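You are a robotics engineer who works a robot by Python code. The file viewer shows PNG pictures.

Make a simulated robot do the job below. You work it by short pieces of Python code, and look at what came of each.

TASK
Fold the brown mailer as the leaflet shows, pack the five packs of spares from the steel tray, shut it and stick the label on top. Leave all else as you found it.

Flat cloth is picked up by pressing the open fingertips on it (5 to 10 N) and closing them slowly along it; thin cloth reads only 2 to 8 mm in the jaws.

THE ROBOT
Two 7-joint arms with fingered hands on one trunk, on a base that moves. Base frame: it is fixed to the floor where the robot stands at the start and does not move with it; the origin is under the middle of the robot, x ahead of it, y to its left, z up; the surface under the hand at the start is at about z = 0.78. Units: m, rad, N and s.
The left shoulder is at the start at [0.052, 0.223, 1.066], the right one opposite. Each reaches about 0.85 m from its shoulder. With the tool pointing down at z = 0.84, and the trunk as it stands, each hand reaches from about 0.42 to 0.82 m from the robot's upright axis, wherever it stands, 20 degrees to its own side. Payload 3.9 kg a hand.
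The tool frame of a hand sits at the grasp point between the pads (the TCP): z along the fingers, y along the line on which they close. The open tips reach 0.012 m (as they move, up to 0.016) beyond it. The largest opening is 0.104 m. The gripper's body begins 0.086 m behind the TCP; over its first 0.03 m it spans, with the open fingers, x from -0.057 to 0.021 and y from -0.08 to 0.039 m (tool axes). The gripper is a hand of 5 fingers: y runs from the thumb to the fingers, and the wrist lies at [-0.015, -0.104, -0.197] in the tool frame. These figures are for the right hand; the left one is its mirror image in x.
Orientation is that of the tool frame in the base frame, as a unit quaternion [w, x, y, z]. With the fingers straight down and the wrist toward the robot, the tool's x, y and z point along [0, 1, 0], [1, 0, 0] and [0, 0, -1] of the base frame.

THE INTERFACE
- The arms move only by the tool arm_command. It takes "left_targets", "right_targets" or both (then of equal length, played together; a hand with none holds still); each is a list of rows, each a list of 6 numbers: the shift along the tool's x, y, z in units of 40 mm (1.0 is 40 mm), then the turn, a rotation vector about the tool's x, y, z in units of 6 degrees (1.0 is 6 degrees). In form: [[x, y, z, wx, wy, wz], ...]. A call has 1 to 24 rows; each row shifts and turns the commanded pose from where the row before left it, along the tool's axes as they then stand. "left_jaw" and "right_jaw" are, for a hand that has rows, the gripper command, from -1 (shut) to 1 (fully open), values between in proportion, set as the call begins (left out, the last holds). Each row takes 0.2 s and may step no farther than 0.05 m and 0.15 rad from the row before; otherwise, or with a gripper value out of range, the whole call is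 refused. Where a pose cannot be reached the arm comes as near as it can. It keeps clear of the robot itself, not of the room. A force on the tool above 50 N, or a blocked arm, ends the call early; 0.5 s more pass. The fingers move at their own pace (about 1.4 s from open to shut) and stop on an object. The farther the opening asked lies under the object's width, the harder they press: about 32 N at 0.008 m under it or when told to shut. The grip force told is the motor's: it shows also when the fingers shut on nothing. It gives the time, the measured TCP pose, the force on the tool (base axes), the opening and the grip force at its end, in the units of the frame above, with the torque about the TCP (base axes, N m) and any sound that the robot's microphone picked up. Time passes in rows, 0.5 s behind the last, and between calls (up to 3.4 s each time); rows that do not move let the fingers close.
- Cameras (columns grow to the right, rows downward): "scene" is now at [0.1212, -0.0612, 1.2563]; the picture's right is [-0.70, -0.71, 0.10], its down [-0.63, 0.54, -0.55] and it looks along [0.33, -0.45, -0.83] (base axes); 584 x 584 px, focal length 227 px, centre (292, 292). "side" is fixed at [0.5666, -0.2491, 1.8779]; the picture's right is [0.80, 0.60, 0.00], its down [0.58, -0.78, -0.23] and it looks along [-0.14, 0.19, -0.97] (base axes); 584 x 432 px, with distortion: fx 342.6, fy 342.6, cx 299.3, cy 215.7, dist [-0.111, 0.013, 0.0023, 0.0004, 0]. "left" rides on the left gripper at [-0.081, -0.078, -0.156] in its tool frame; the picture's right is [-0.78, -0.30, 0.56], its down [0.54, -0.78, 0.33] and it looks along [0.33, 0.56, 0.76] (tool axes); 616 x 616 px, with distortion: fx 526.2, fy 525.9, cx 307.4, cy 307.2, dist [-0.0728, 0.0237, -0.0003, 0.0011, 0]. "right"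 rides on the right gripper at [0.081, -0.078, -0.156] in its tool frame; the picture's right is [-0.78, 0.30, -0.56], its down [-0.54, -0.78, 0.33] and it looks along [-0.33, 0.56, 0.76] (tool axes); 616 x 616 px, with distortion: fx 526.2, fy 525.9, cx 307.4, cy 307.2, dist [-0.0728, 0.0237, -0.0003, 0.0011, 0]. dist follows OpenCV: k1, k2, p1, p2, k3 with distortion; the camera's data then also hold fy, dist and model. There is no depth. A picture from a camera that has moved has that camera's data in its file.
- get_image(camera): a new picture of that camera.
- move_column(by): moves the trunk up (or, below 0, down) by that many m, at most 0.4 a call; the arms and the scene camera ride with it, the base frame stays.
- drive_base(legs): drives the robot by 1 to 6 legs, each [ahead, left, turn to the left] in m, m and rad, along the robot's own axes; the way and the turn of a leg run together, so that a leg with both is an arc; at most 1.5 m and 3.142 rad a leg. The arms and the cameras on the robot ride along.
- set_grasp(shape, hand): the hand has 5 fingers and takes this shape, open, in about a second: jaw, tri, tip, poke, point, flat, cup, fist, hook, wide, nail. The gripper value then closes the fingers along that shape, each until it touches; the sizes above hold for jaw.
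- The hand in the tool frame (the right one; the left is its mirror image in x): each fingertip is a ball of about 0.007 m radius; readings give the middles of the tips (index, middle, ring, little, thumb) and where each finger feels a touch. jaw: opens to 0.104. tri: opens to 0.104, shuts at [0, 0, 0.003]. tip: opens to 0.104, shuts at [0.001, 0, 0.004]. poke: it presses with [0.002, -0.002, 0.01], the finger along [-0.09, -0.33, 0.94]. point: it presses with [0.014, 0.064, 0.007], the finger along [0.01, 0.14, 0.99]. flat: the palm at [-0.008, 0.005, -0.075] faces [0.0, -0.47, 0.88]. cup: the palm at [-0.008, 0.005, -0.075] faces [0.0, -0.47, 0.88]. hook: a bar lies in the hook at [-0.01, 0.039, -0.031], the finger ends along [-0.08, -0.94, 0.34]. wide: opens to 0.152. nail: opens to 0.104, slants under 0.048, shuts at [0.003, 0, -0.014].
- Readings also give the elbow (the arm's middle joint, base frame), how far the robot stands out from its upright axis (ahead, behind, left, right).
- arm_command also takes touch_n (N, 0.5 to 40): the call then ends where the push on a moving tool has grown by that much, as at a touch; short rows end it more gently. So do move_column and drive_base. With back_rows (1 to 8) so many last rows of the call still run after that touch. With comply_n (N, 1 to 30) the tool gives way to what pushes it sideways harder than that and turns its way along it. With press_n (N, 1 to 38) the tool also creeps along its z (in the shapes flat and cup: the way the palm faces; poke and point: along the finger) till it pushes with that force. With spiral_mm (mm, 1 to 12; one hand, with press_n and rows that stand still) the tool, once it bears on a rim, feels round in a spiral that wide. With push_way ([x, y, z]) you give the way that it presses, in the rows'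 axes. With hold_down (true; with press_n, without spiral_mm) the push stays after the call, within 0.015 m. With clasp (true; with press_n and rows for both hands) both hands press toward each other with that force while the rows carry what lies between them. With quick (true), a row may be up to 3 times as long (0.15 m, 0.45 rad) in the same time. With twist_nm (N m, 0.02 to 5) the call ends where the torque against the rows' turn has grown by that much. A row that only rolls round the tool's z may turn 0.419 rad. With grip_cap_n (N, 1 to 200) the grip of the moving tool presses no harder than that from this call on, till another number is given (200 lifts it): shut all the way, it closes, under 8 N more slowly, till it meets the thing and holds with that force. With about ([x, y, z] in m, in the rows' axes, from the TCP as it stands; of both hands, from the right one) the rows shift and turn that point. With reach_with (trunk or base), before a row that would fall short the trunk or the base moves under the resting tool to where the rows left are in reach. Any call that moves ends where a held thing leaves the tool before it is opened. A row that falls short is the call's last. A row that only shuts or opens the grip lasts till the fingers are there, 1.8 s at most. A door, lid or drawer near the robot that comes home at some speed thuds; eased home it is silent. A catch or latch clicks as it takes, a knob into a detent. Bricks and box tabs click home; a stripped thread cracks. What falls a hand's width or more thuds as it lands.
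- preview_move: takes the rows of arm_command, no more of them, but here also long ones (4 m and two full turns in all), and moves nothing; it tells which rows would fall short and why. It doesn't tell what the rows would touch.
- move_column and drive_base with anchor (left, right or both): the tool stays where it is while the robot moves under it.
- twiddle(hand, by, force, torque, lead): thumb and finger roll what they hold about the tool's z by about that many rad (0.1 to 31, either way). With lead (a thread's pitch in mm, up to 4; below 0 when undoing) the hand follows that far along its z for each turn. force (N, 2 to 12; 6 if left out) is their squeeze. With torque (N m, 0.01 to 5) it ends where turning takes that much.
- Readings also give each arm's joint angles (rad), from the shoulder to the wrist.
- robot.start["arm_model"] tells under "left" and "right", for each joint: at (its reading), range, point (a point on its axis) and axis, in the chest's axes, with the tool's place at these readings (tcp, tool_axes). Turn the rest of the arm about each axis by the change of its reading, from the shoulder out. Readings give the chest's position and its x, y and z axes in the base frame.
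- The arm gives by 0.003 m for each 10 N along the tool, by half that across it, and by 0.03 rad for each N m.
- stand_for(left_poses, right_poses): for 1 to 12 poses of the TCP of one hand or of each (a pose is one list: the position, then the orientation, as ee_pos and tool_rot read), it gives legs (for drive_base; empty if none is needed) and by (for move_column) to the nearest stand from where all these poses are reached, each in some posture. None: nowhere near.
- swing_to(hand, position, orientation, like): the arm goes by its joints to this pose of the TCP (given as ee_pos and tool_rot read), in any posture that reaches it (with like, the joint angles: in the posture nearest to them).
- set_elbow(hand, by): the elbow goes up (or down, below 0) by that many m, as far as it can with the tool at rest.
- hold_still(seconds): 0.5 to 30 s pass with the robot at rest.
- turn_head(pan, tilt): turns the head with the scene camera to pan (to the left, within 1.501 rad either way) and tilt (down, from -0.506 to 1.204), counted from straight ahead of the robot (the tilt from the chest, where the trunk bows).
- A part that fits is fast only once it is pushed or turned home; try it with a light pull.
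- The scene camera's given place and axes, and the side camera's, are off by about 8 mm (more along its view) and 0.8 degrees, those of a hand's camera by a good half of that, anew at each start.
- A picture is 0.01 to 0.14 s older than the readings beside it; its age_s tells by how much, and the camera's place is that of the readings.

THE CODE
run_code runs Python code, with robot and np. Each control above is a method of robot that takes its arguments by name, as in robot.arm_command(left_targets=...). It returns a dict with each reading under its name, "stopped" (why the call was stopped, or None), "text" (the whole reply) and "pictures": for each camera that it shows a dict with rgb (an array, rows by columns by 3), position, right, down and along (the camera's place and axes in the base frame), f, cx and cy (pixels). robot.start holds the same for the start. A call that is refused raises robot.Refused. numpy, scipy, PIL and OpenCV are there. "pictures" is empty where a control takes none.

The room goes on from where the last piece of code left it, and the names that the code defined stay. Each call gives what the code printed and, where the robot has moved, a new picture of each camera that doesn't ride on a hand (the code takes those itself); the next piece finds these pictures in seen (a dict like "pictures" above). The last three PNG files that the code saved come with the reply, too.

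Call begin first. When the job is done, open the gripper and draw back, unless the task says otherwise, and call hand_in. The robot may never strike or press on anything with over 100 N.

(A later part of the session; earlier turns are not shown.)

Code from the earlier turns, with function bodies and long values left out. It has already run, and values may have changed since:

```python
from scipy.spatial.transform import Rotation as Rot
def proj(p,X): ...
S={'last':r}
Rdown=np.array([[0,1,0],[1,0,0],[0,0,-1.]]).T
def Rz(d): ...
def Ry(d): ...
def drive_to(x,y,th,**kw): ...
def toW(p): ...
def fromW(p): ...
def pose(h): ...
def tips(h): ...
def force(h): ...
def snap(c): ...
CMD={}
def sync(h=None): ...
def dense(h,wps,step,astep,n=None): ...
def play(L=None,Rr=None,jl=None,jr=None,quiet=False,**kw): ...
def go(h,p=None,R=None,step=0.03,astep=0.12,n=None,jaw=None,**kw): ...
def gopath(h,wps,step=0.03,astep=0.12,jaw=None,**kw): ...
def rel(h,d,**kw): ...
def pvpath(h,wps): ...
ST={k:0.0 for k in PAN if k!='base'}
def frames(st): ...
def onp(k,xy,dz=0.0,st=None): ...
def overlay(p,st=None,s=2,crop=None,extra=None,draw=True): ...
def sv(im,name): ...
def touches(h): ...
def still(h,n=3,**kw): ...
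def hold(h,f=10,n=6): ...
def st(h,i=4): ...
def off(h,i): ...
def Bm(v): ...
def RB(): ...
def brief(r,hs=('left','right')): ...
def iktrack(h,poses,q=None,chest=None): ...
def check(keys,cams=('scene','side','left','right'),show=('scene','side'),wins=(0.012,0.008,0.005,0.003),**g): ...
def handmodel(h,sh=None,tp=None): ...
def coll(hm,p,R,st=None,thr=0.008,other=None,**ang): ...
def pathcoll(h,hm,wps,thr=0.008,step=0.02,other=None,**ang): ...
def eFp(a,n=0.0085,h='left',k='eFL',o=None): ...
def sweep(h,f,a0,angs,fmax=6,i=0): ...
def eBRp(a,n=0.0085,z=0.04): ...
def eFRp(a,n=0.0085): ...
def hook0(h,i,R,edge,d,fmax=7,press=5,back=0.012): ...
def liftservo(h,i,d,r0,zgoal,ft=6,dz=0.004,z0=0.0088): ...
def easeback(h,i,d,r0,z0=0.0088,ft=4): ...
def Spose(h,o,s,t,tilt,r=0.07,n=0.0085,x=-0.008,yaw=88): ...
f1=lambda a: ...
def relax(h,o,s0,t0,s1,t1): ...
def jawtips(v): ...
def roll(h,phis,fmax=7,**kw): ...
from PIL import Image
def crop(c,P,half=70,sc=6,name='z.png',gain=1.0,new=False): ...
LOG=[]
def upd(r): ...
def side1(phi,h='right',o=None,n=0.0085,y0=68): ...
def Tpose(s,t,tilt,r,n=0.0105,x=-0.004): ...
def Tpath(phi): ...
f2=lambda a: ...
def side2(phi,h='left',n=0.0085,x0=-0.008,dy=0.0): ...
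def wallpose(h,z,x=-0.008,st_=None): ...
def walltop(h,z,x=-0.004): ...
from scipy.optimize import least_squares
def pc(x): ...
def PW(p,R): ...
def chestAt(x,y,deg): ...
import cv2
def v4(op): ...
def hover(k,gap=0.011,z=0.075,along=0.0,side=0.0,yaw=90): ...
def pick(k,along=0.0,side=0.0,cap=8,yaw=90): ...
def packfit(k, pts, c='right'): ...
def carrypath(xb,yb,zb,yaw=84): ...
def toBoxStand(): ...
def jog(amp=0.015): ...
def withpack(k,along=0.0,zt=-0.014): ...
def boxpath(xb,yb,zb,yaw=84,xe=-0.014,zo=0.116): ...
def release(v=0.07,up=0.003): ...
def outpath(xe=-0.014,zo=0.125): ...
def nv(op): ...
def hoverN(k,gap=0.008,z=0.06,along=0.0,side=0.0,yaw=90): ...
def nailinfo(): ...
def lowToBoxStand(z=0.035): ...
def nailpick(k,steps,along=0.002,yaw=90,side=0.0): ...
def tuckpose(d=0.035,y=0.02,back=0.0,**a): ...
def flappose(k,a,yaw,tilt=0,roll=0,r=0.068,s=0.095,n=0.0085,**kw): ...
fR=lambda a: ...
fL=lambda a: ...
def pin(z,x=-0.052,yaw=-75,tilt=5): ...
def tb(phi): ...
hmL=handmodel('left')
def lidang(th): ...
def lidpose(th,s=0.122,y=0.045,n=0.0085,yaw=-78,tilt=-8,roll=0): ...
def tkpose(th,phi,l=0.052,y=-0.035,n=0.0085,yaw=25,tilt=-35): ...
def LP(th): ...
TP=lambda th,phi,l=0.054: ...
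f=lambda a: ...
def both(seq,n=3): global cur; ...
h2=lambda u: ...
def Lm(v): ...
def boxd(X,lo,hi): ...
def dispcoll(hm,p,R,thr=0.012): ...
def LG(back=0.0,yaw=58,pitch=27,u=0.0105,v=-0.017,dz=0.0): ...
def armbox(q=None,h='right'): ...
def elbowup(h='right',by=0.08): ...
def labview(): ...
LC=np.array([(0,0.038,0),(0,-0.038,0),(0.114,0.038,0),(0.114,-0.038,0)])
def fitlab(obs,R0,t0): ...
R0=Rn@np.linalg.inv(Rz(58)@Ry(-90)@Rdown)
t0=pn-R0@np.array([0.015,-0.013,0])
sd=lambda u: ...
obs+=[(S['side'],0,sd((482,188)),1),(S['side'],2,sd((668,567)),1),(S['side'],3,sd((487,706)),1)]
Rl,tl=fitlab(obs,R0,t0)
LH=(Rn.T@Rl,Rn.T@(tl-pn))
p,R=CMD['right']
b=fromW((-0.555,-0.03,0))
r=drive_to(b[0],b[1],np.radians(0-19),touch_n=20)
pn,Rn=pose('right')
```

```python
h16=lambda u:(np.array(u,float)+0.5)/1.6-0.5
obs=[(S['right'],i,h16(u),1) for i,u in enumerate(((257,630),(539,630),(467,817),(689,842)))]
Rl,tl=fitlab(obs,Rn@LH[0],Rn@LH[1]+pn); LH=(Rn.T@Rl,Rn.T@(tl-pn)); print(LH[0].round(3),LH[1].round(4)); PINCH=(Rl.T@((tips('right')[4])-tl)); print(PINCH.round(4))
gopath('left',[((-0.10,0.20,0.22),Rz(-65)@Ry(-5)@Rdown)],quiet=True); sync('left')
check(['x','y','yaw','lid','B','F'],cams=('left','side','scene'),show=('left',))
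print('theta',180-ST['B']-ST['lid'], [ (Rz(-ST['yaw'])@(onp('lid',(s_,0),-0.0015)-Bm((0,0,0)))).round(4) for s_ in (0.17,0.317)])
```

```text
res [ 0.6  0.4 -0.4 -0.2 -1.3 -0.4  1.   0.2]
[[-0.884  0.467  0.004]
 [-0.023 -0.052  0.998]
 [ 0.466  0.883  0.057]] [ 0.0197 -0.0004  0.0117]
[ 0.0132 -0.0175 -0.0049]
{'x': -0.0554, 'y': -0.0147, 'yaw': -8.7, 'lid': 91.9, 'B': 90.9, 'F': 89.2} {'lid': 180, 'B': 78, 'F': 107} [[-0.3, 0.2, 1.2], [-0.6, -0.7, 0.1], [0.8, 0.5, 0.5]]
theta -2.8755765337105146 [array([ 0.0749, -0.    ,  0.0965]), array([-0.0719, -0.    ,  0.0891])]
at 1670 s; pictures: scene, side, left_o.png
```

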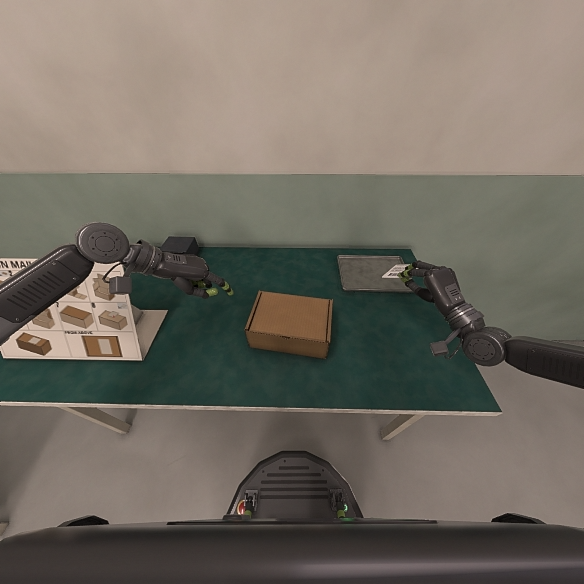

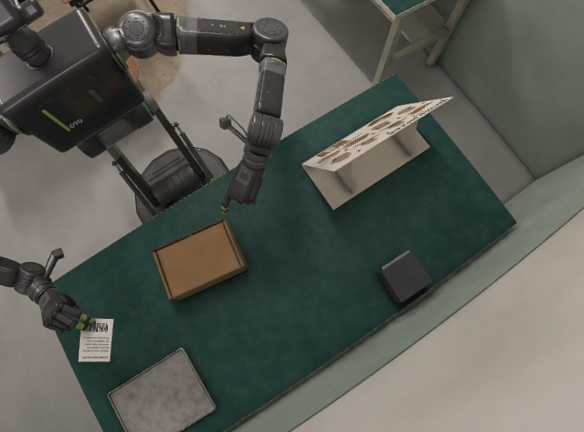

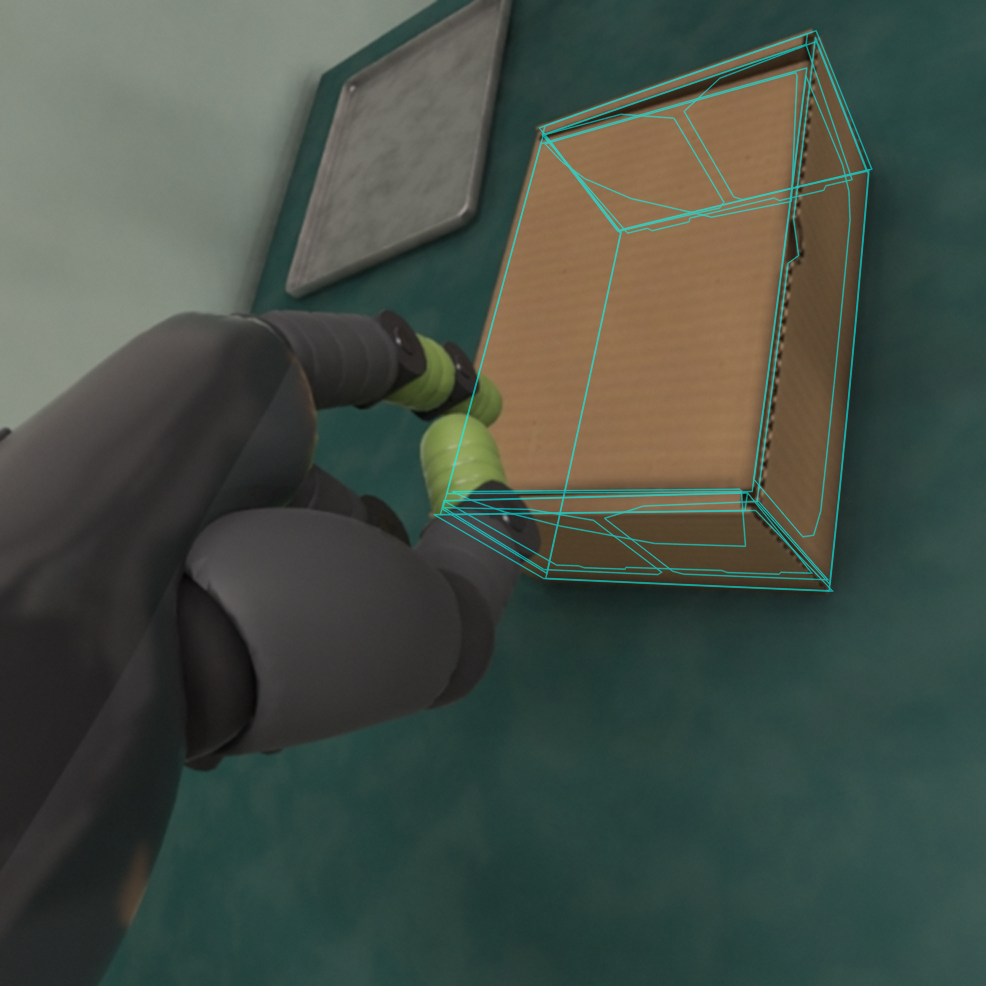

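```python
hmT=handmodel('right')
Rlid,tlid=frames(ST)['lid']
RT=np.c_[-Rlid[:,0],Rlid[:,1],-Rlid[:,2]]   # label axes: u toward the hinge, v left, n up
cen=onp('lid',(0.17+0.0745,-0.020),-0.0017); TT=cen-RT@np.array([0.057,0,0]); print(RT.round(3),Rz(-ST['yaw'])@(cen-Bm((0,0,0))))
zt=LH[0].T@np.array([0,0,1.]); hd=np.array([zt[0],zt[1],0]); hd/=np.linalg.norm(hd); AX=RT@np.cross([0,0,1.],hd); CORN=TT+RT@LC[2]
PIN=np.array([PINCH[0],PINCH[1],0])
def labpose(beta,dz=0.0):
    Q=Rot.from_rotvec(AX*np.radians(beta)).as_matrix(); return Q@RT,CORN+Q@(TT-CORN)+[0,0,dz]
def HP(beta,bh=24,dz=0.0):
    Rl,tl=labpose(beta,dz); Rh=labpose(bh)[0]@LH[0].T
    return Rl@PIN+tl-Rh@(LH[0]@PIN+LH[1]),Rh
for bh in (22,26,30):
  for beta in (bh,15,12,10):
    p,R=HP(beta,bh); print(bh,beta,p.round(3),'pitch %.0f'%np.degrees(-np.arcsin(R[2,2])),coll(hmT,p,R,thr=0.012))
sync('right'); w=[HP(26,26,0.10),HP(26,26,0.01),HP(12,26)]; pvpath('right',w); _=iktrack('right',dense('right',w,0.06,0.2))
```

```text
[[ 0.987  0.151 -0.05 ]
 [-0.151  0.989  0.008]
 [ 0.05   0.     0.999]] [ 0.0005 -0.02    0.0929]
22 22 [-0.103 -0.041  0.127] pitch 17 [('F', 'thumb', 2.9), ('lid', 'thumb', 10.0), ('tuck', 'thumb', 10.0), ('pR', 'thumb', 10.3), ('iR', 'thumb', 10.3)]
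22 15 [-0.105 -0.044  0.116] pitch 17 [('F', 'thumb', -7.0), ('eFR', 'thumb', 1.5), ('lid', 'thumb', -1.2), ('lid', 'thumb_tip', 11.1), ('dR', 'thumb', 7.6), ('tuck', 'thumb', -1.2), ('sR', 'thumb', 2.5), ('pR', 'thumb', 0.6), ('iR', 'thumb', 0.6)]
22 12 [-0.105 -0.045  0.111] pitch 17 [('F', 'thumb', -11.7), ('eFR', 'thumb', -2.4), ('lid', 'thumb', -6.0), ('lid', 'thumb_tip', 6.2), ('dR', 'thumb', 4.0), ('tuck', 'thumb', -6.0), ('sR', 'palm', 11.5), ('sR', 'thumb', -1.2), ('pR', 'thumb', -2.6), ('iR', 'thumb', -2.6)]
22 10 [-0.105 -0.046  0.108] pitch 17 [('F', 'thumb', -14.1), ('eFR', 'thumb', -4.6), ('lid', 'thumb', -9.2), ('lid', 'thumb_tip', 2.9), ('dR', 'thumb', 2.0), ('tuck', 'thumb', -9.2), ('sR', 'palm', 10.1), ('sR', 'thumb', -3.2), ('pR', 'palm', 11.3), ('pR', 'thumb', -4.1), ('iR', 'thumb', -4.1)]
26 26 [-0.102 -0.039  0.134] pitch 21 []
26 15 [-0.105 -0.044  0.116] pitch 21 [('F', 'thumb', -4.2), ('eFR', 'thumb', 6.2), ('lid', 'thumb', 3.1), ('lid', 'thumb_tip', 11.2), ('dR', 'thumb', 11.4), ('tuck', 'thumb', 3.1), ('sR', 'thumb', 6.9), ('pR', 'thumb', 5.0), ('iR', 'thumb', 5.0)]
26 12 [-0.105 -0.045  0.111] pitch 21 [('F', 'thumb', -8.1), ('eFR', 'thumb', 1.7), ('lid', 'thumb', -1.8), ('lid', 'thumb_tip', 6.3), ('dR', 'thumb', 7.3), ('tuck', 'thumb', -1.8), ('sR', 'thumb', 2.9), ('pR', 'thumb', 1.0), ('iR', 'thumb', 1.0)]
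26 10 [-0.105 -0.046  0.108] pitch 21 [('F', 'thumb', -10.0), ('eFR', 'thumb', -1.0), ('lid', 'thumb', -5.0), ('lid', 'thumb_tip', 3.0), ('dR', 'thumb', 4.9), ('tuck', 'thumb', -5.0), ('sR', 'thumb', 0.6), ('pR', 'thumb', -1.3), ('iR', 'thumb', -1.3)]
30 30 [-0.1   -0.036  0.14 ] pitch 25 []
30 15 [-0.105 -0.044  0.117] pitch 25 [('F', 'thumb', -0.5), ('eFR', 'thumb', 11.3), ('lid', 'thumb', 5.6), ('lid', 'thumb_tip', 11.3), ('tuck', 'thumb', 7.3), ('sR', 'thumb', 11.5), ('pR', 'thumb', 9.0), ('iR', 'thumb', 9.0)]
30 12 [-0.105 -0.045  0.112] pitch 25 [('F', 'thumb', -5.1), ('eFR', 'thumb', 6.6), ('lid', 'thumb', 0.7), ('lid', 'thumb_tip', 6.4), ('dR', 'thumb', 10.9), ('tuck', 'thumb', 2.4), ('sR', 'thumb', 7.1), ('pR', 'thumb', 5.1), ('iR', 'thumb', 5.1)]
30 10 [-0.105 -0.046  0.108] pitch 25 [('F', 'thumb', -7.9), ('eFR', 'thumb', 3.6), ('lid', 'thumb', -2.6), ('lid', 'thumb_tip', 3.1), ('dR', 'thumb', 8.5), ('tuck', 'thumb', -0.9), ('sR', 'thumb', 4.3), ('pR', 'thumb', 2.8), ('iR', 'thumb', 2.8)]
every row is in reach
[-0.048 -0.256  0.232] [ 1.44  1.24 -2.08  1.96  1.67  0.84 -0.38] err 0.0001 margin 0.48 elbow [-0.41 -0.55  0.4 ] wrist [-0.23 -0.38  0.22]
[-0.061 -0.202  0.233] [ 1.42  1.15 -2.08  1.99  1.65  0.86 -0.41] err 0.0001 margin 0.48 elbow [-0.39 -0.54  0.39] wrist [-0.23 -0.34  0.22]
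[-0.075 -0.148  0.233] [ 1.4   1.05 -2.08  2.    1.64  0.87 -0.44] err 0.0001 margin 0.49 elbow [-0.36 -0.52  0.38] wrist [-0.23 -0.31  0.22]
[-0.088 -0.093  0.233] [ 1.39  0.94 -2.07  1.99  1.63  0.87 -0.46] err 0.0001 margin 0.50 elbow [-0.33 -0.5   0.37] wrist [-0.23 -0.27  0.21]
[-0.102 -0.039  0.234] [ 1.38  0.81 -2.05  1.97  1.62  0.86 -0.48] err 0.0001 margin 0.51 elbow [-0.3  -0.47  0.36] wrist [-0.22 -0.23  0.21]
[-0.102 -0.039  0.189] [ 1.29  0.76 -2.08  1.86  1.54  0.94 -0.43] err 0.0002 margin 0.48 elbow [-0.3  -0.46  0.34] wrist [-0.22 -0.23  0.16]
[-0.102 -0.039  0.144] [ 1.21  0.69 -2.11  1.73  1.48  1.01 -0.39] err 0.0002 margin 0.46 elbow [-0.3  -0.44  0.32] wrist [-0.22 -0.23  0.12]
[-0.105 -0.045  0.111] [ 1.15  0.66 -2.13  1.64  1.43  1.07 -0.35] err 0.0001 margin 0.44 elbow [-0.3  -0.44  0.3 ] wrist [-0.22 -0.23  0.09]
at 1670 s; pictures: scene, side
```

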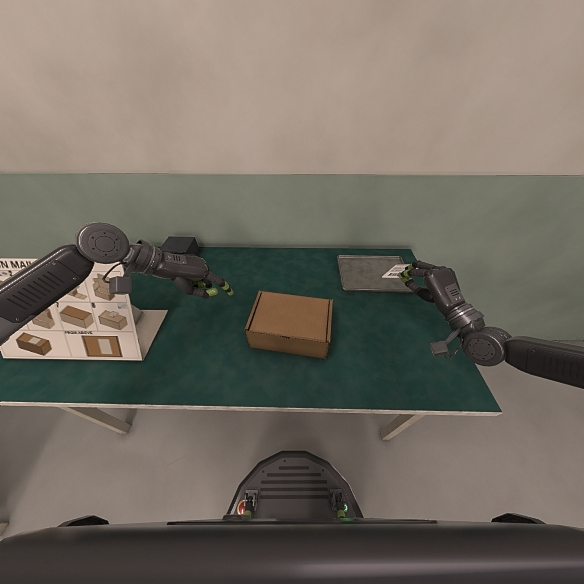

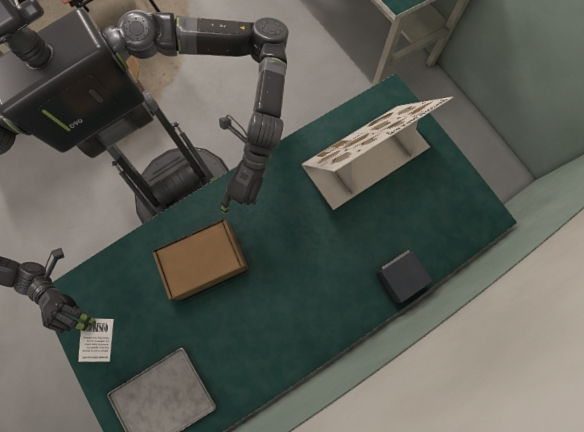

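```python
for beta,bh in ((20,32),(16,36),(15,37),(14,38)):
    p,R=HP(beta,bh); print(bh,beta,p.round(3),'pitch %.0f'%np.degrees(-np.arcsin(R[2,2])),coll(hmT,p,R,thr=0.012))
sync('right'); w=[HP(27,27,0.09),HP(27,27,0.02)]
gopath('right',w,step=0.012,astep=0.05,quiet=True); print(S['bad'],touches('right'))
oP=off('left',0); RLp=RB()@Rz(-62)@Ry(0)@Rdown
def LPin(uv,h):
    return TT+RT@np.array([uv[0],uv[1],0])+[0,0,0.007+h]-RLp@oP,RLp
wl=[LPin((0.10,0.06),0.07)]; sync('left'); print(pathcoll('left',hmL,wl,other=(hmT,*pose('right')))); gopath('left',wl,quiet=True)
def labshow(cams=('left','right'),P=None):
    pn,Rn=pose('right'); P=(LC@LH[0].T+LH[1])@Rn.T+pn if P is None else P
    for c in cams:
        S[c]=snap(c); im=overlay(S[c],s=1.6,draw=False,extra=P); T4=(LC@RT.T+TT)[[0,1,3,2]]
        cv2.polylines(im,[((np.array(proj(S[c],T4))+.5)*1.6-.5).astype(np.int32)],True,(0,255,255),1,cv2.LINE_AA); sv(im,c+'_o.png')
labshow()
```

```text
32 20 [-0.104 -0.042  0.125] pitch 27 [('F', 'thumb', 9.5)]
36 16 [-0.104 -0.044  0.118] pitch 31 [('F', 'thumb', 7.3), ('lid', 'thumb', 9.8)]
37 15 [-0.105 -0.044  0.117] pitch 32 [('F', 'thumb', 6.7), ('lid', 'thumb', 8.7), ('lid', 'thumb_tip', 11.6)]
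38 14 [-0.105 -0.044  0.115] pitch 33 [('F', 'thumb', 6.1), ('lid', 'thumb', 7.5), ('lid', 'thumb_tip', 10.1)]
False right_touch: [[0.0079, -0.0007, 0.0029], [-0.0088, 0.0004, 0.0027], -, -, [-0.0002, 0.0003, 0.0027]]
{}
at 1680 s; pictures: scene, side, left_o.png, right_o.png
```

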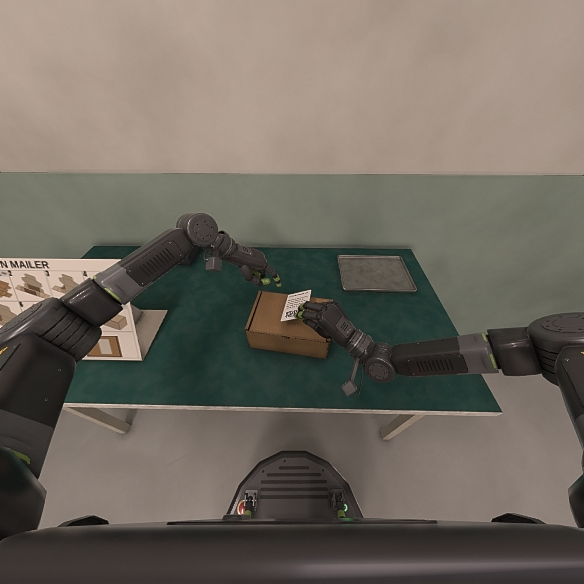

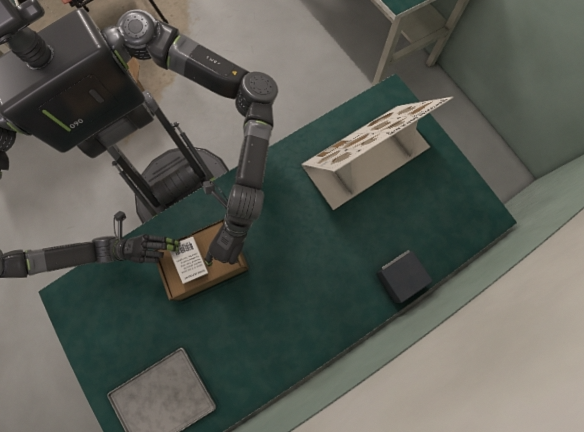

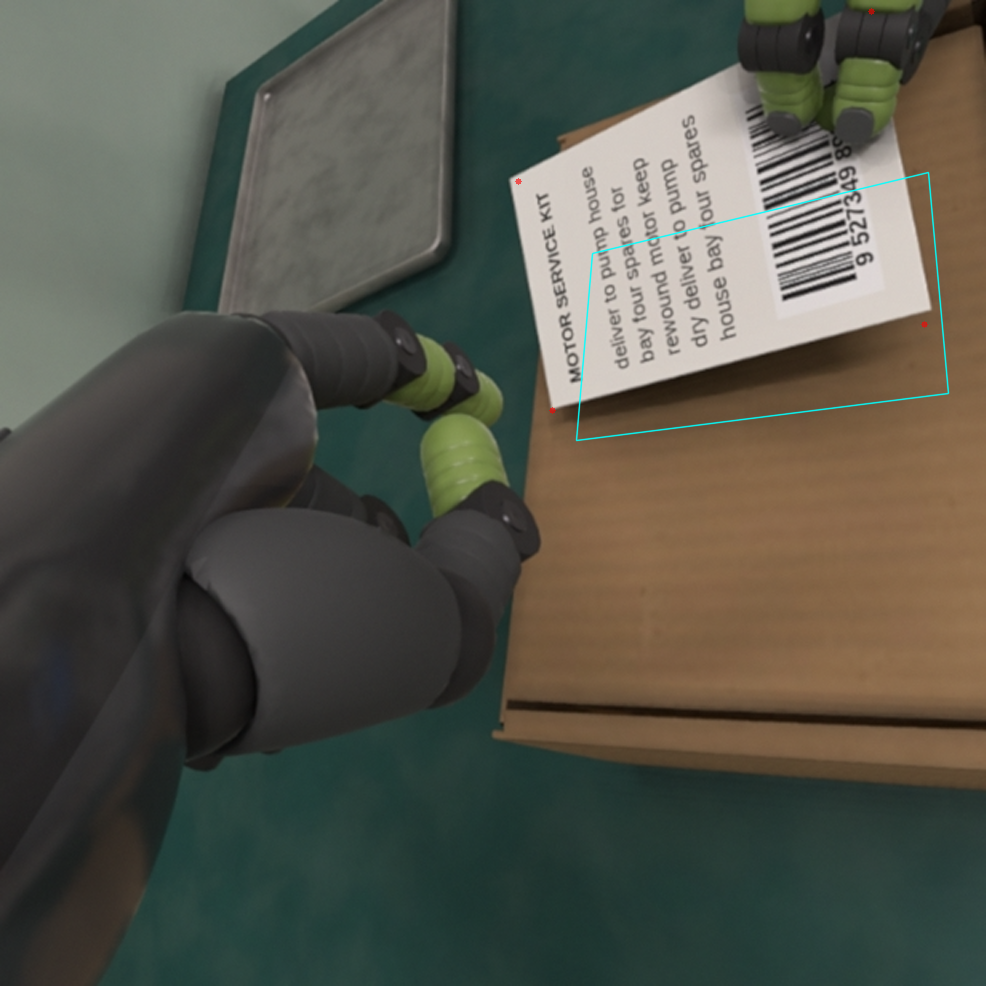

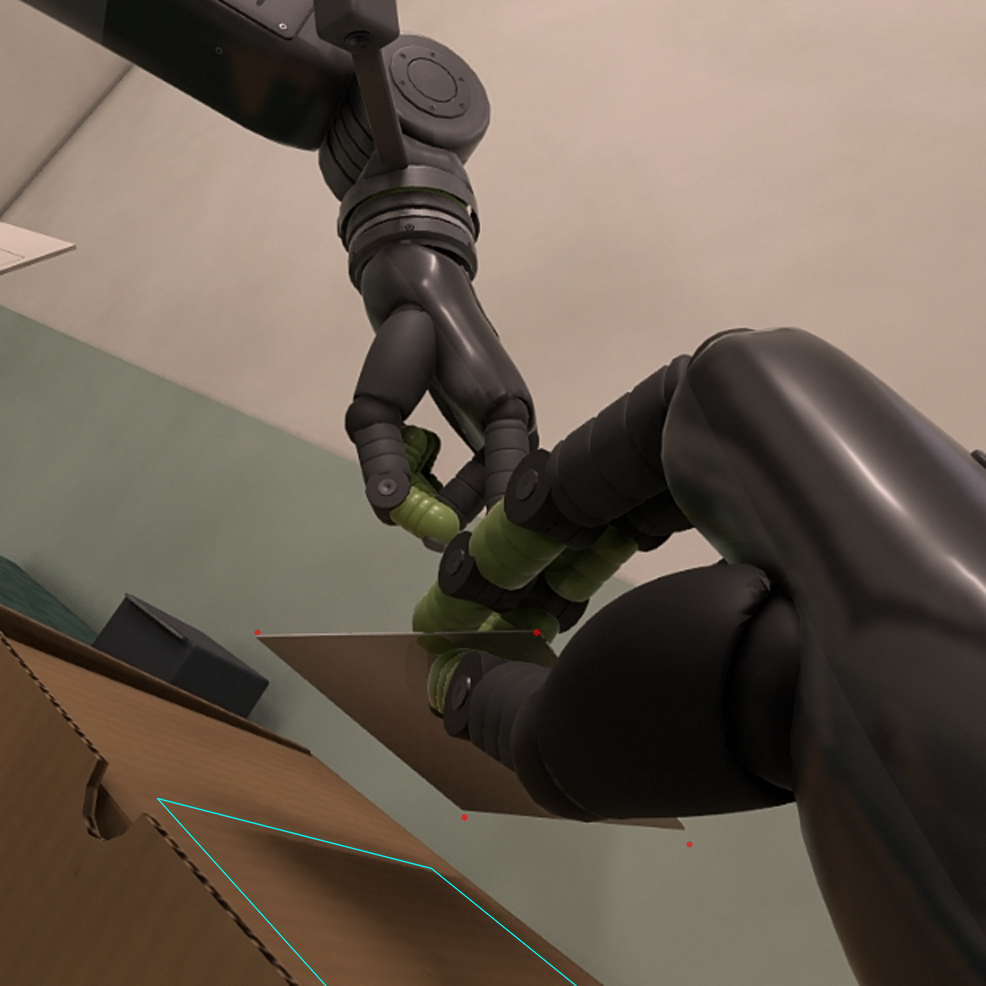

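```python
pn,Rn=pose('right')
obs=[(S['right'],i,h16(u),1) for i,u in enumerate(((256,635),(537,631),(464,810),(685,829)))]+[(S['left'],i,h16(u),1) for i,u in ((0,(931,310)),(2,(554,408)),(3,(510,179)))]
Rl,tl=fitlab(obs,Rn@LH[0],Rn@LH[1]+pn); LH=(Rn.T@Rl,Rn.T@(tl-pn)); print(LH[0].round(3),LH[1].round(4)); PINCH=(Rl.T@((tips('right')[4])-tl)); print(PINCH.round(4))
zt=LH[0].T@np.array([0,0,1.]); hd=np.array([zt[0],zt[1],0]); hd/=np.linalg.norm(hd); AX=RT@np.cross([0,0,1.],hd); PIN=np.array([PINCH[0],PINCH[1],0])
sync('right'); gopath('right',[HP(27,27,0.015),HP(27,27,0.002)],step=0.004,quiet=True); still('right',3,grip_cap_n=5,jr=-1,quiet=True); st('right',4)
print((pose('right')[0]-CMD['right'][0]).round(4))
labshow()
```

```text
res [-1.  -0.3  3.5  0.  -0.5 -0.8  3.1  0.5  1.9  3.8 -0.6  1.3  1.4  0. ]
[[-0.876  0.481  0.046]
 [ 0.011 -0.075  0.997]
 [ 0.483  0.874  0.06 ]] [ 0.02   -0.0011  0.0097]
[ 0.0151 -0.0155 -0.0061]
right tcp [-0.1001 -0.0356  0.1371] tip [-0.0991 -0.0362  0.1303] F [ 0.  -0.3  0. ] right_touch: [[0.0078, 0.0004, 0.0033], [-0.0094, 0.0003, 0.0031], -, -, [-0.0005, 0.0002, 0.0028]] | other F [-0.4  0.2 -0.5]
[ 0.      0.0017 -0.    ]
at 1684 s; pictures: scene, side, left_o.png, right_o.png
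```

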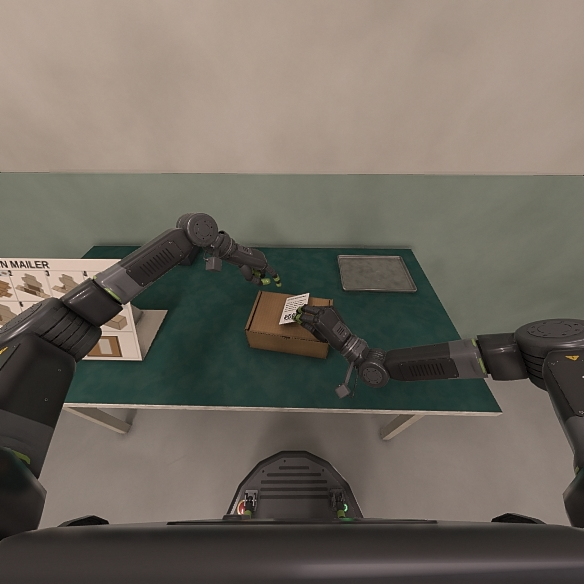

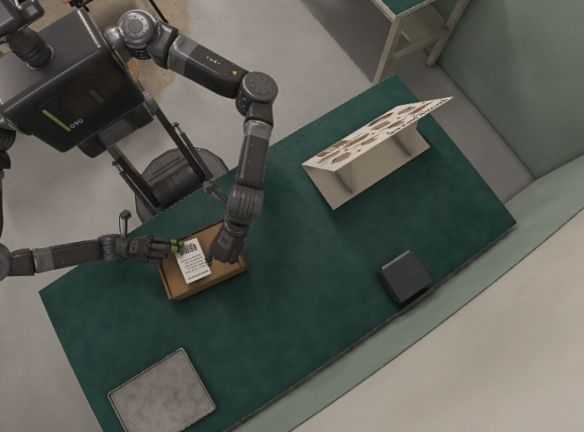

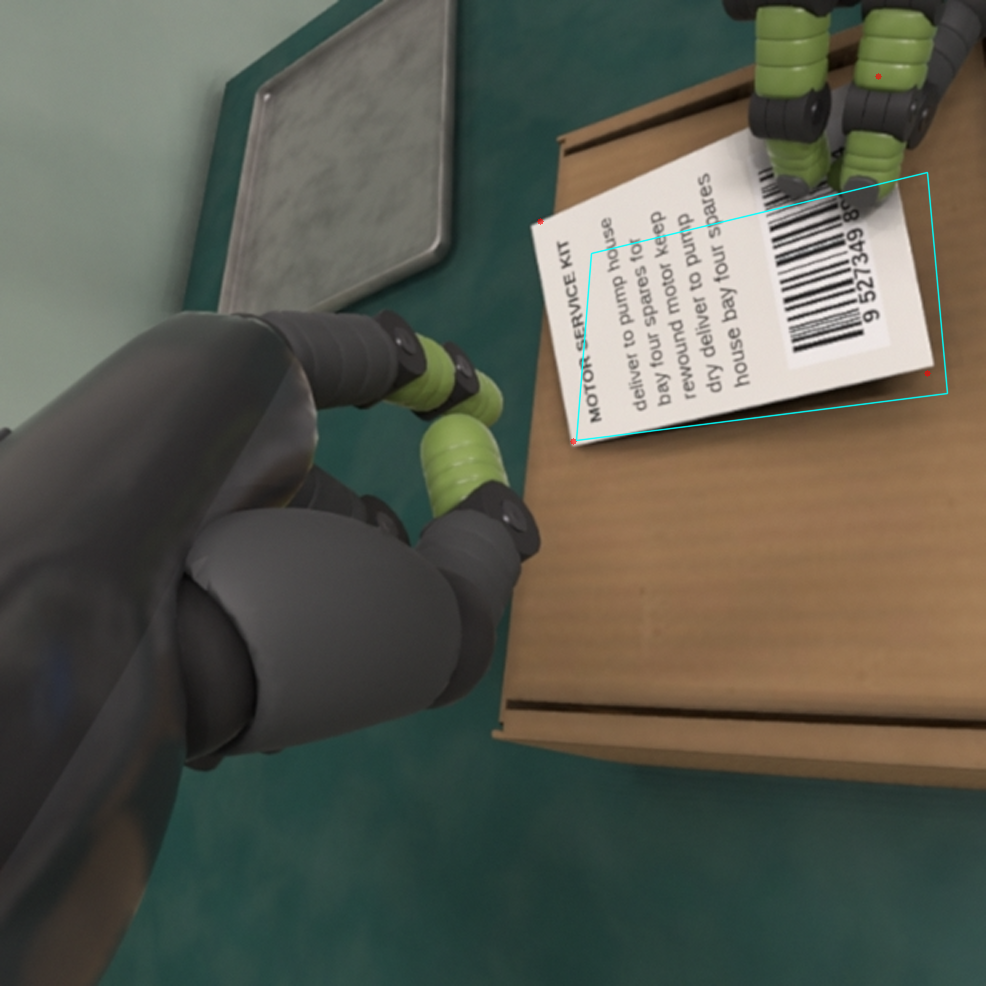

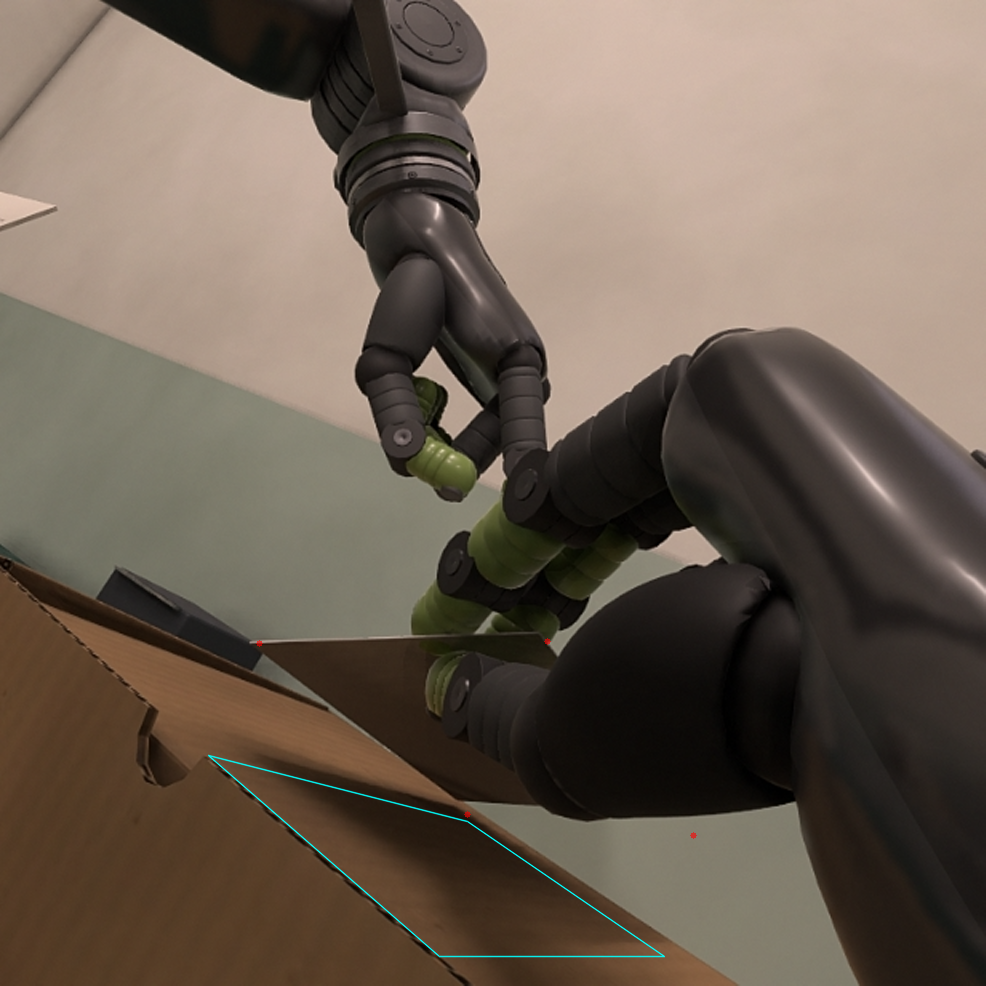

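```python
o_=np.array([0,-0.0012,0])
seq=[(27,27),(24,29),(21,31.5),(18,34),(15,36)]
gopath('right',[(HP(b,h)[0]+o_,HP(b,h)[1]) for b,h in seq],step=0.002,astep=0.03,quiet=True); st('right',4); print((pose('right')[0]-CMD['right'][0]).round(4),LOG[-1])
Rl,tl=labpose(15); labshow(P=LC@Rl.T+tl)
```

```text
right tcp [-0.1042 -0.043   0.1198] tip [-0.1045 -0.0437  0.1135] F [-0.8 -0.3  0.3] right_touch: [[0.0079, 0.0003, 0.0049], [-0.0098, 0.0015, 0.0044], -, -, [0.0009, -0.001, 0.0022]] | other F [ 0.1  0.4 -0.4]
[-0.0008  0.001   0.0028] (1042.0, 'heard: thud')
at 1687 s; pictures: scene, side, left_o.png, right_o.png
```

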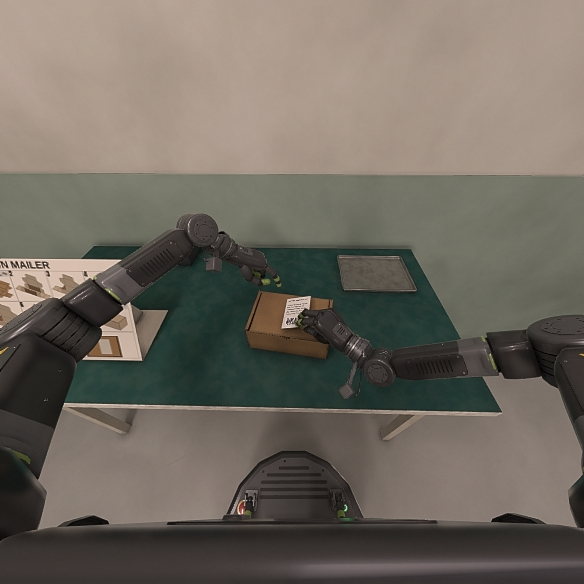

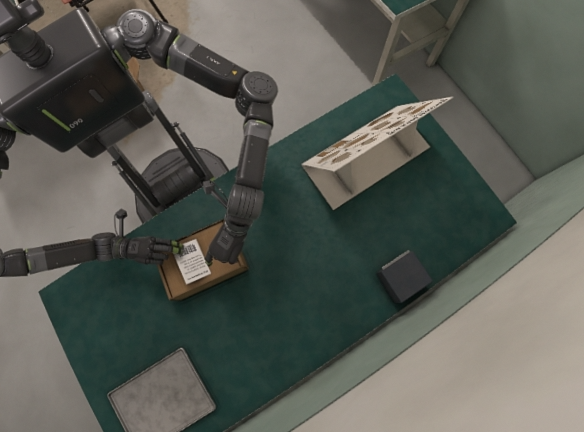

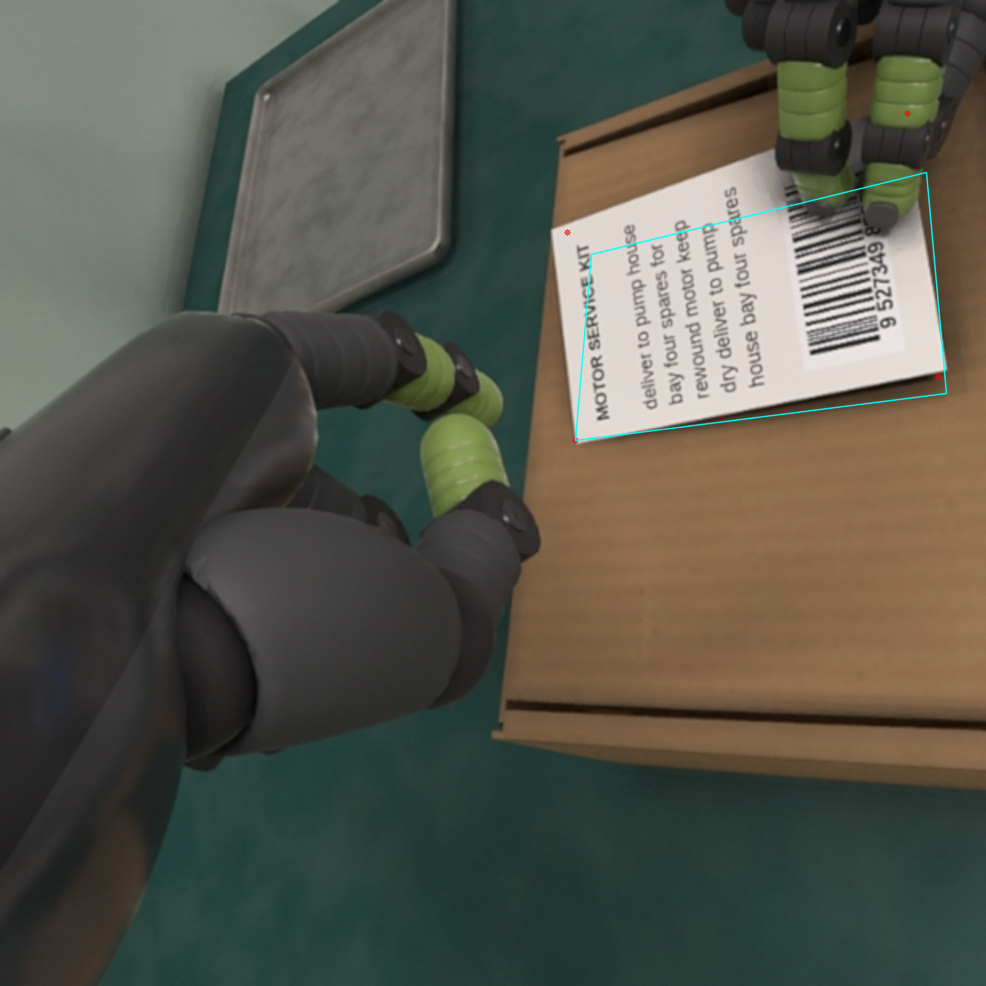

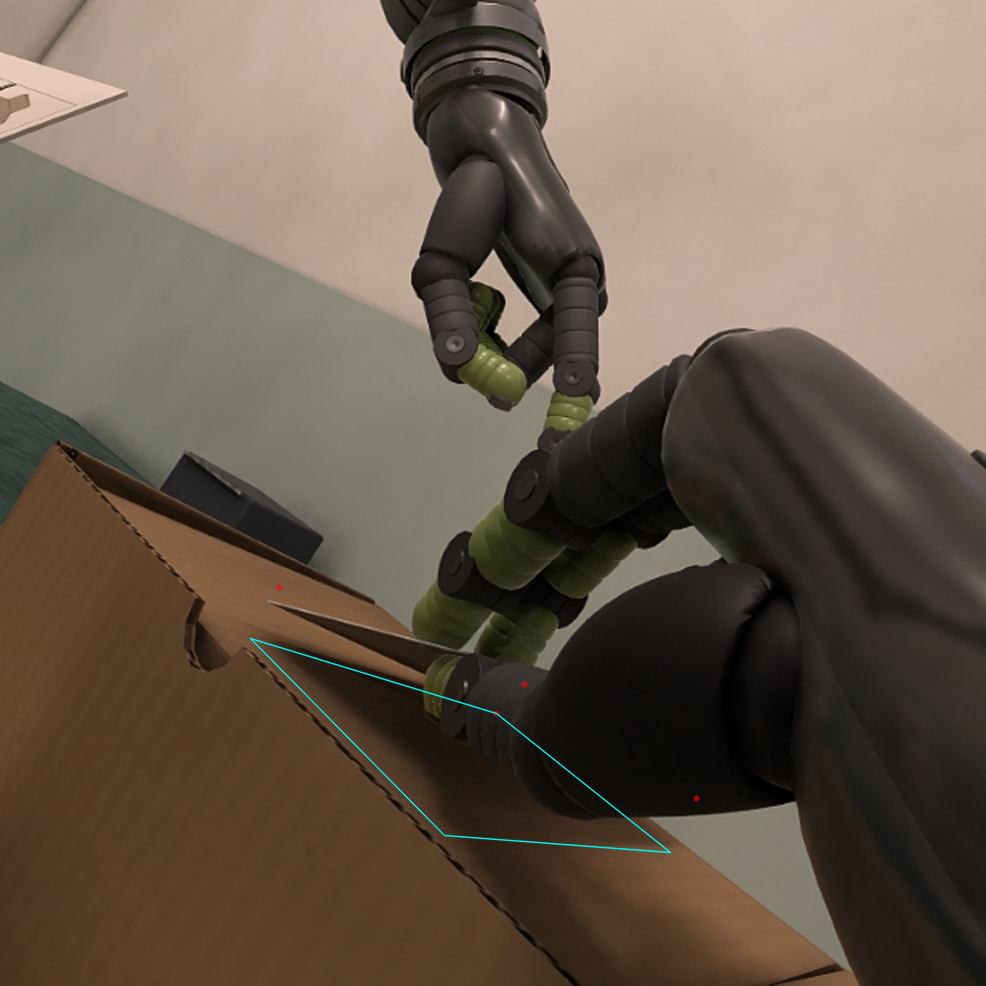

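```python
obs=[(S['right'],0,h16((268,603)),1)]+[(S['left'],i,h16(u),1) for i,u in ((0,(946,370)),(2,(577,442)),(3,(552,230)))]
Rl,tl=fitlab(obs,*labpose(15))
def flat(Rl,tl):
    P=(LC@Rl.T+tl-TT)@RT; print('corners in target frame\n',P.round(4))
    Q=RT.T@Rl; n=Q[:,2]; ax=np.cross(n,[0,0,1.]); F_=Rot.from_rotvec(ax/np.linalg.norm(ax)*np.arcsin(np.linalg.norm(ax))).as_matrix()@Q
    print('tilt',np.degrees(np.arccos(n[2])).round(1),'flat yaw',np.degrees(np.arctan2(F_[1,0],F_[0,0])).round(2))
flat(Rl,tl)
```

```text
res [ 2.   0.5  1.5  1.  -0.1  0.9  0.4 -0.7]
corners in target frame
 [[-0.0013  0.0366  0.0104]
 [ 0.0027 -0.0355  0.034 ]
 [ 0.1124  0.0402  0.0022]
 [ 0.1163 -0.032   0.0258]]
tilt 18.6 flat yaw 2.43
at 1687 s; pictures: none, as the robot has not moved
```

```python
p,R=CMD['right']; Q=Rz(-2.4); c_=Rl@LC[2]+tl
go('right',c_+Q@(p-c_)+RT@[0.0005,-0.0015,-0.001],Q@R,n=4,quiet=True); st('right',4)
Rl,tl=Q@Rl,c_+Q@(tl-c_)+RT@[0.0005,-0.0015,0]
pinuv=np.array([0.098,0.027,0]); Pc=Rl@pinuv+tl; print('pin point height',((Pc-TT)@RT).round(4))
tipP=Pc+Rl[:,2]*0.0072
sync('left'); w=[(tipP+[0,0,0.03]-RLp@oP,RLp),(tipP+[0,0,0.008]-RLp@oP,RLp)]; print(pathcoll('left',hmL,w,other=(hmT,*pose('right'))))
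gopath('left',w,step=0.01,quiet=True); print((tips('left')[0]-tipP).round(4))
for i in range(8):
    rel('left',(0,0,-0.0015),quiet=True); print((tips('left')[0]-tipP).round(4),force('left').round(1),touches('left'))
    if S['last'].get('left_touch') is not None and 'left_touch' in str(touches('left')): break
labshow(P=LC@Rl.T+tl)
```

```text
right tcp [-0.1066 -0.0398  0.1178] tip [-0.107  -0.0405  0.1115] F [ 0.3 -0.6  0.5] right_touch: [[0.0081, -0.0001, 0.0051], [-0.0099, 0.0016, 0.0054], -, -, [0.0009, -0.0015, 0.0024]] | other F [ 0.3 -0.3  0.1]
pin point height [0.0971 0.0284 0.0068]
{}
[-0.0006 -0.0022  0.0093]
[-0.0001 -0.0018  0.0084] [-0.   0.3 -0.1] None
[-0.0003 -0.0029  0.0079] [-0.6  0.4  0.3] None
[ 0.0002 -0.0026  0.0056] [0.2 0.6 0.6] None
[ 0.0004 -0.0024  0.0048] [-0.1 -0.4 -0.6] None
[-0.0002 -0.0011  0.0033] [ 0.1  0.3 -0.8] None
[ 0.     -0.0027  0.0024] [ 0.1 -0.3  0. ] None
[ 0.0001 -0.0013  0.0005] [-0.3 -0.5  0.2] None
[-0.0005 -0.0007 -0.0007] [-0.6  0.8  4.2] left_touch: [[-0.0187, 0.0678, 0.0044], -, -, -, -]
at 1694 s; pictures: scene, side, left_o.png, right_o.png
```

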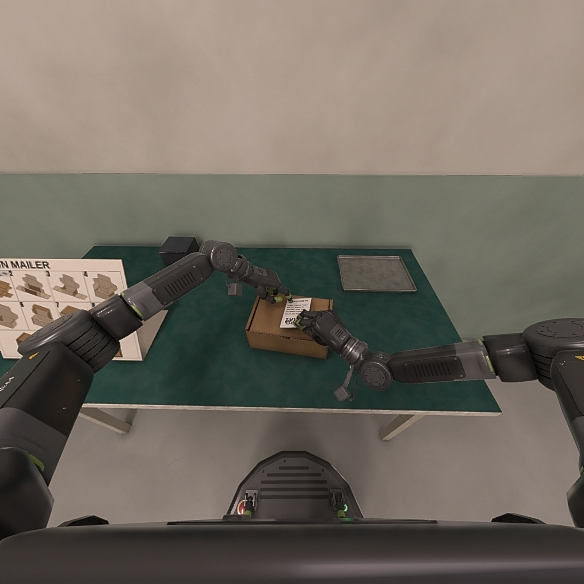

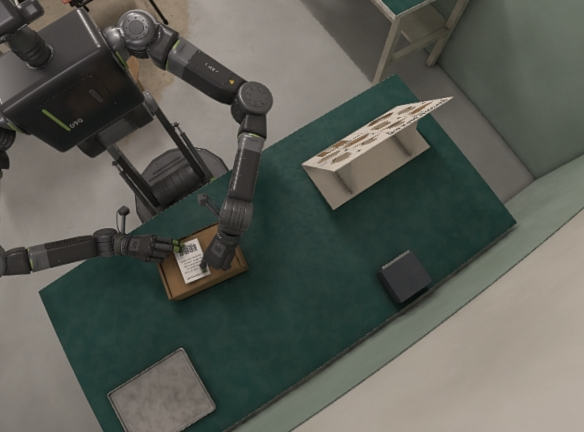

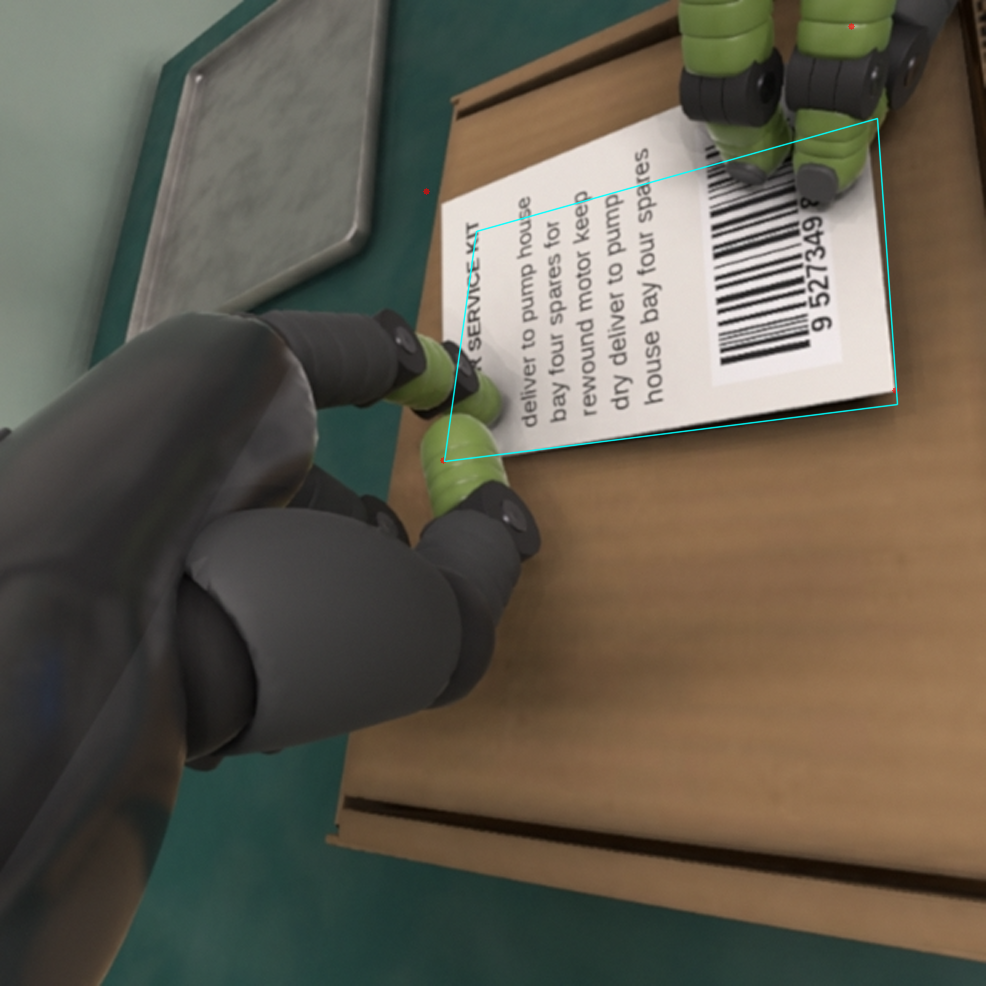

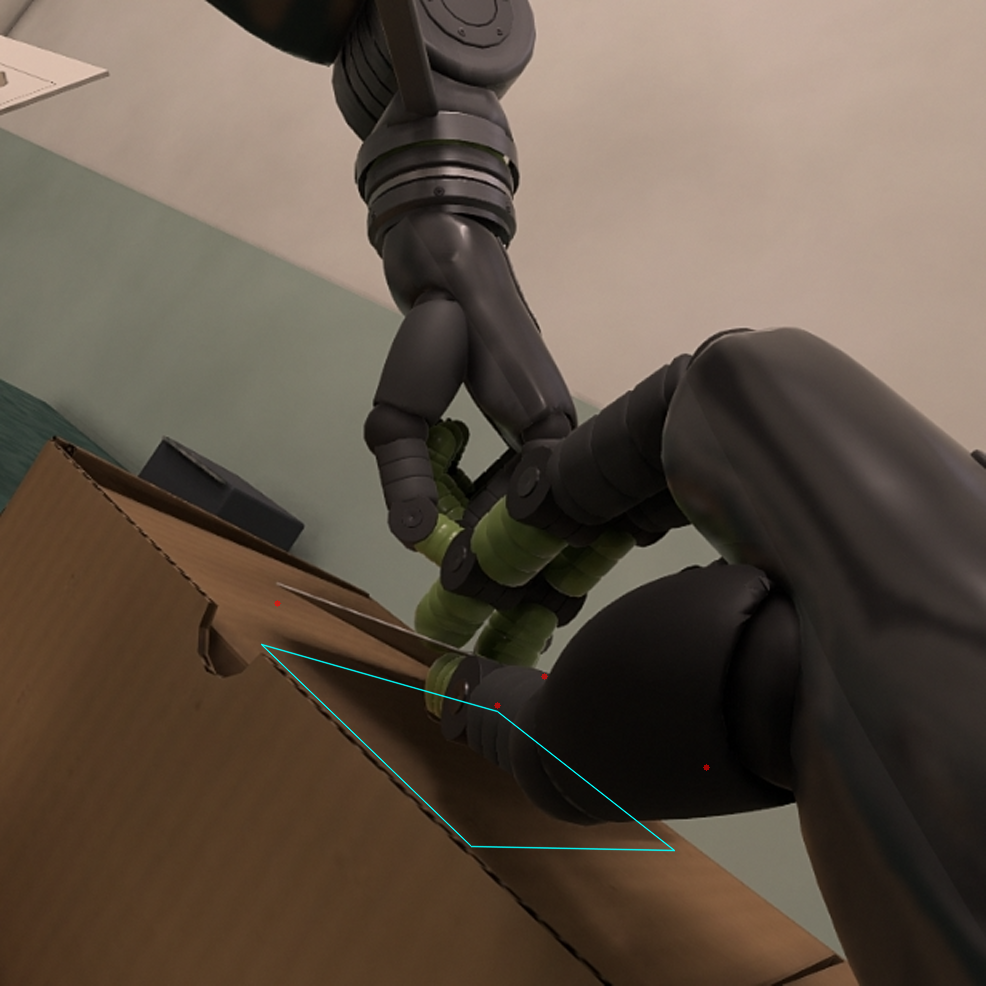

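```python
sync('left'); hold('left',3,4)
p,R=CMD['right']; play(Rr=[(p+[0,0,0.001],R),(p+[0,0,0.002],R)]+[(p+[0,0,0.002],R)]*3,jr=-0.85,quiet=True); st('right',4); print(S['last']['right_opening'])
labshow(P=LC@RT.T+TT)
```

```text
t=1695.2 | left p=[-0.0212  0.0527  0.1076] F=[-1.1  0.9  2.8] op=0.0000 g=0.0 el=[-0.28  0.35  0.3 ]
right tcp [-0.1064 -0.0393  0.1192] tip [-0.108  -0.043   0.1089] F [ 0.  -0.1  0.6] None | other F [-0.1  0.2  2.3]
0.0072
at 1697 s; pictures: scene, side, left_o.png, right_o.png
```

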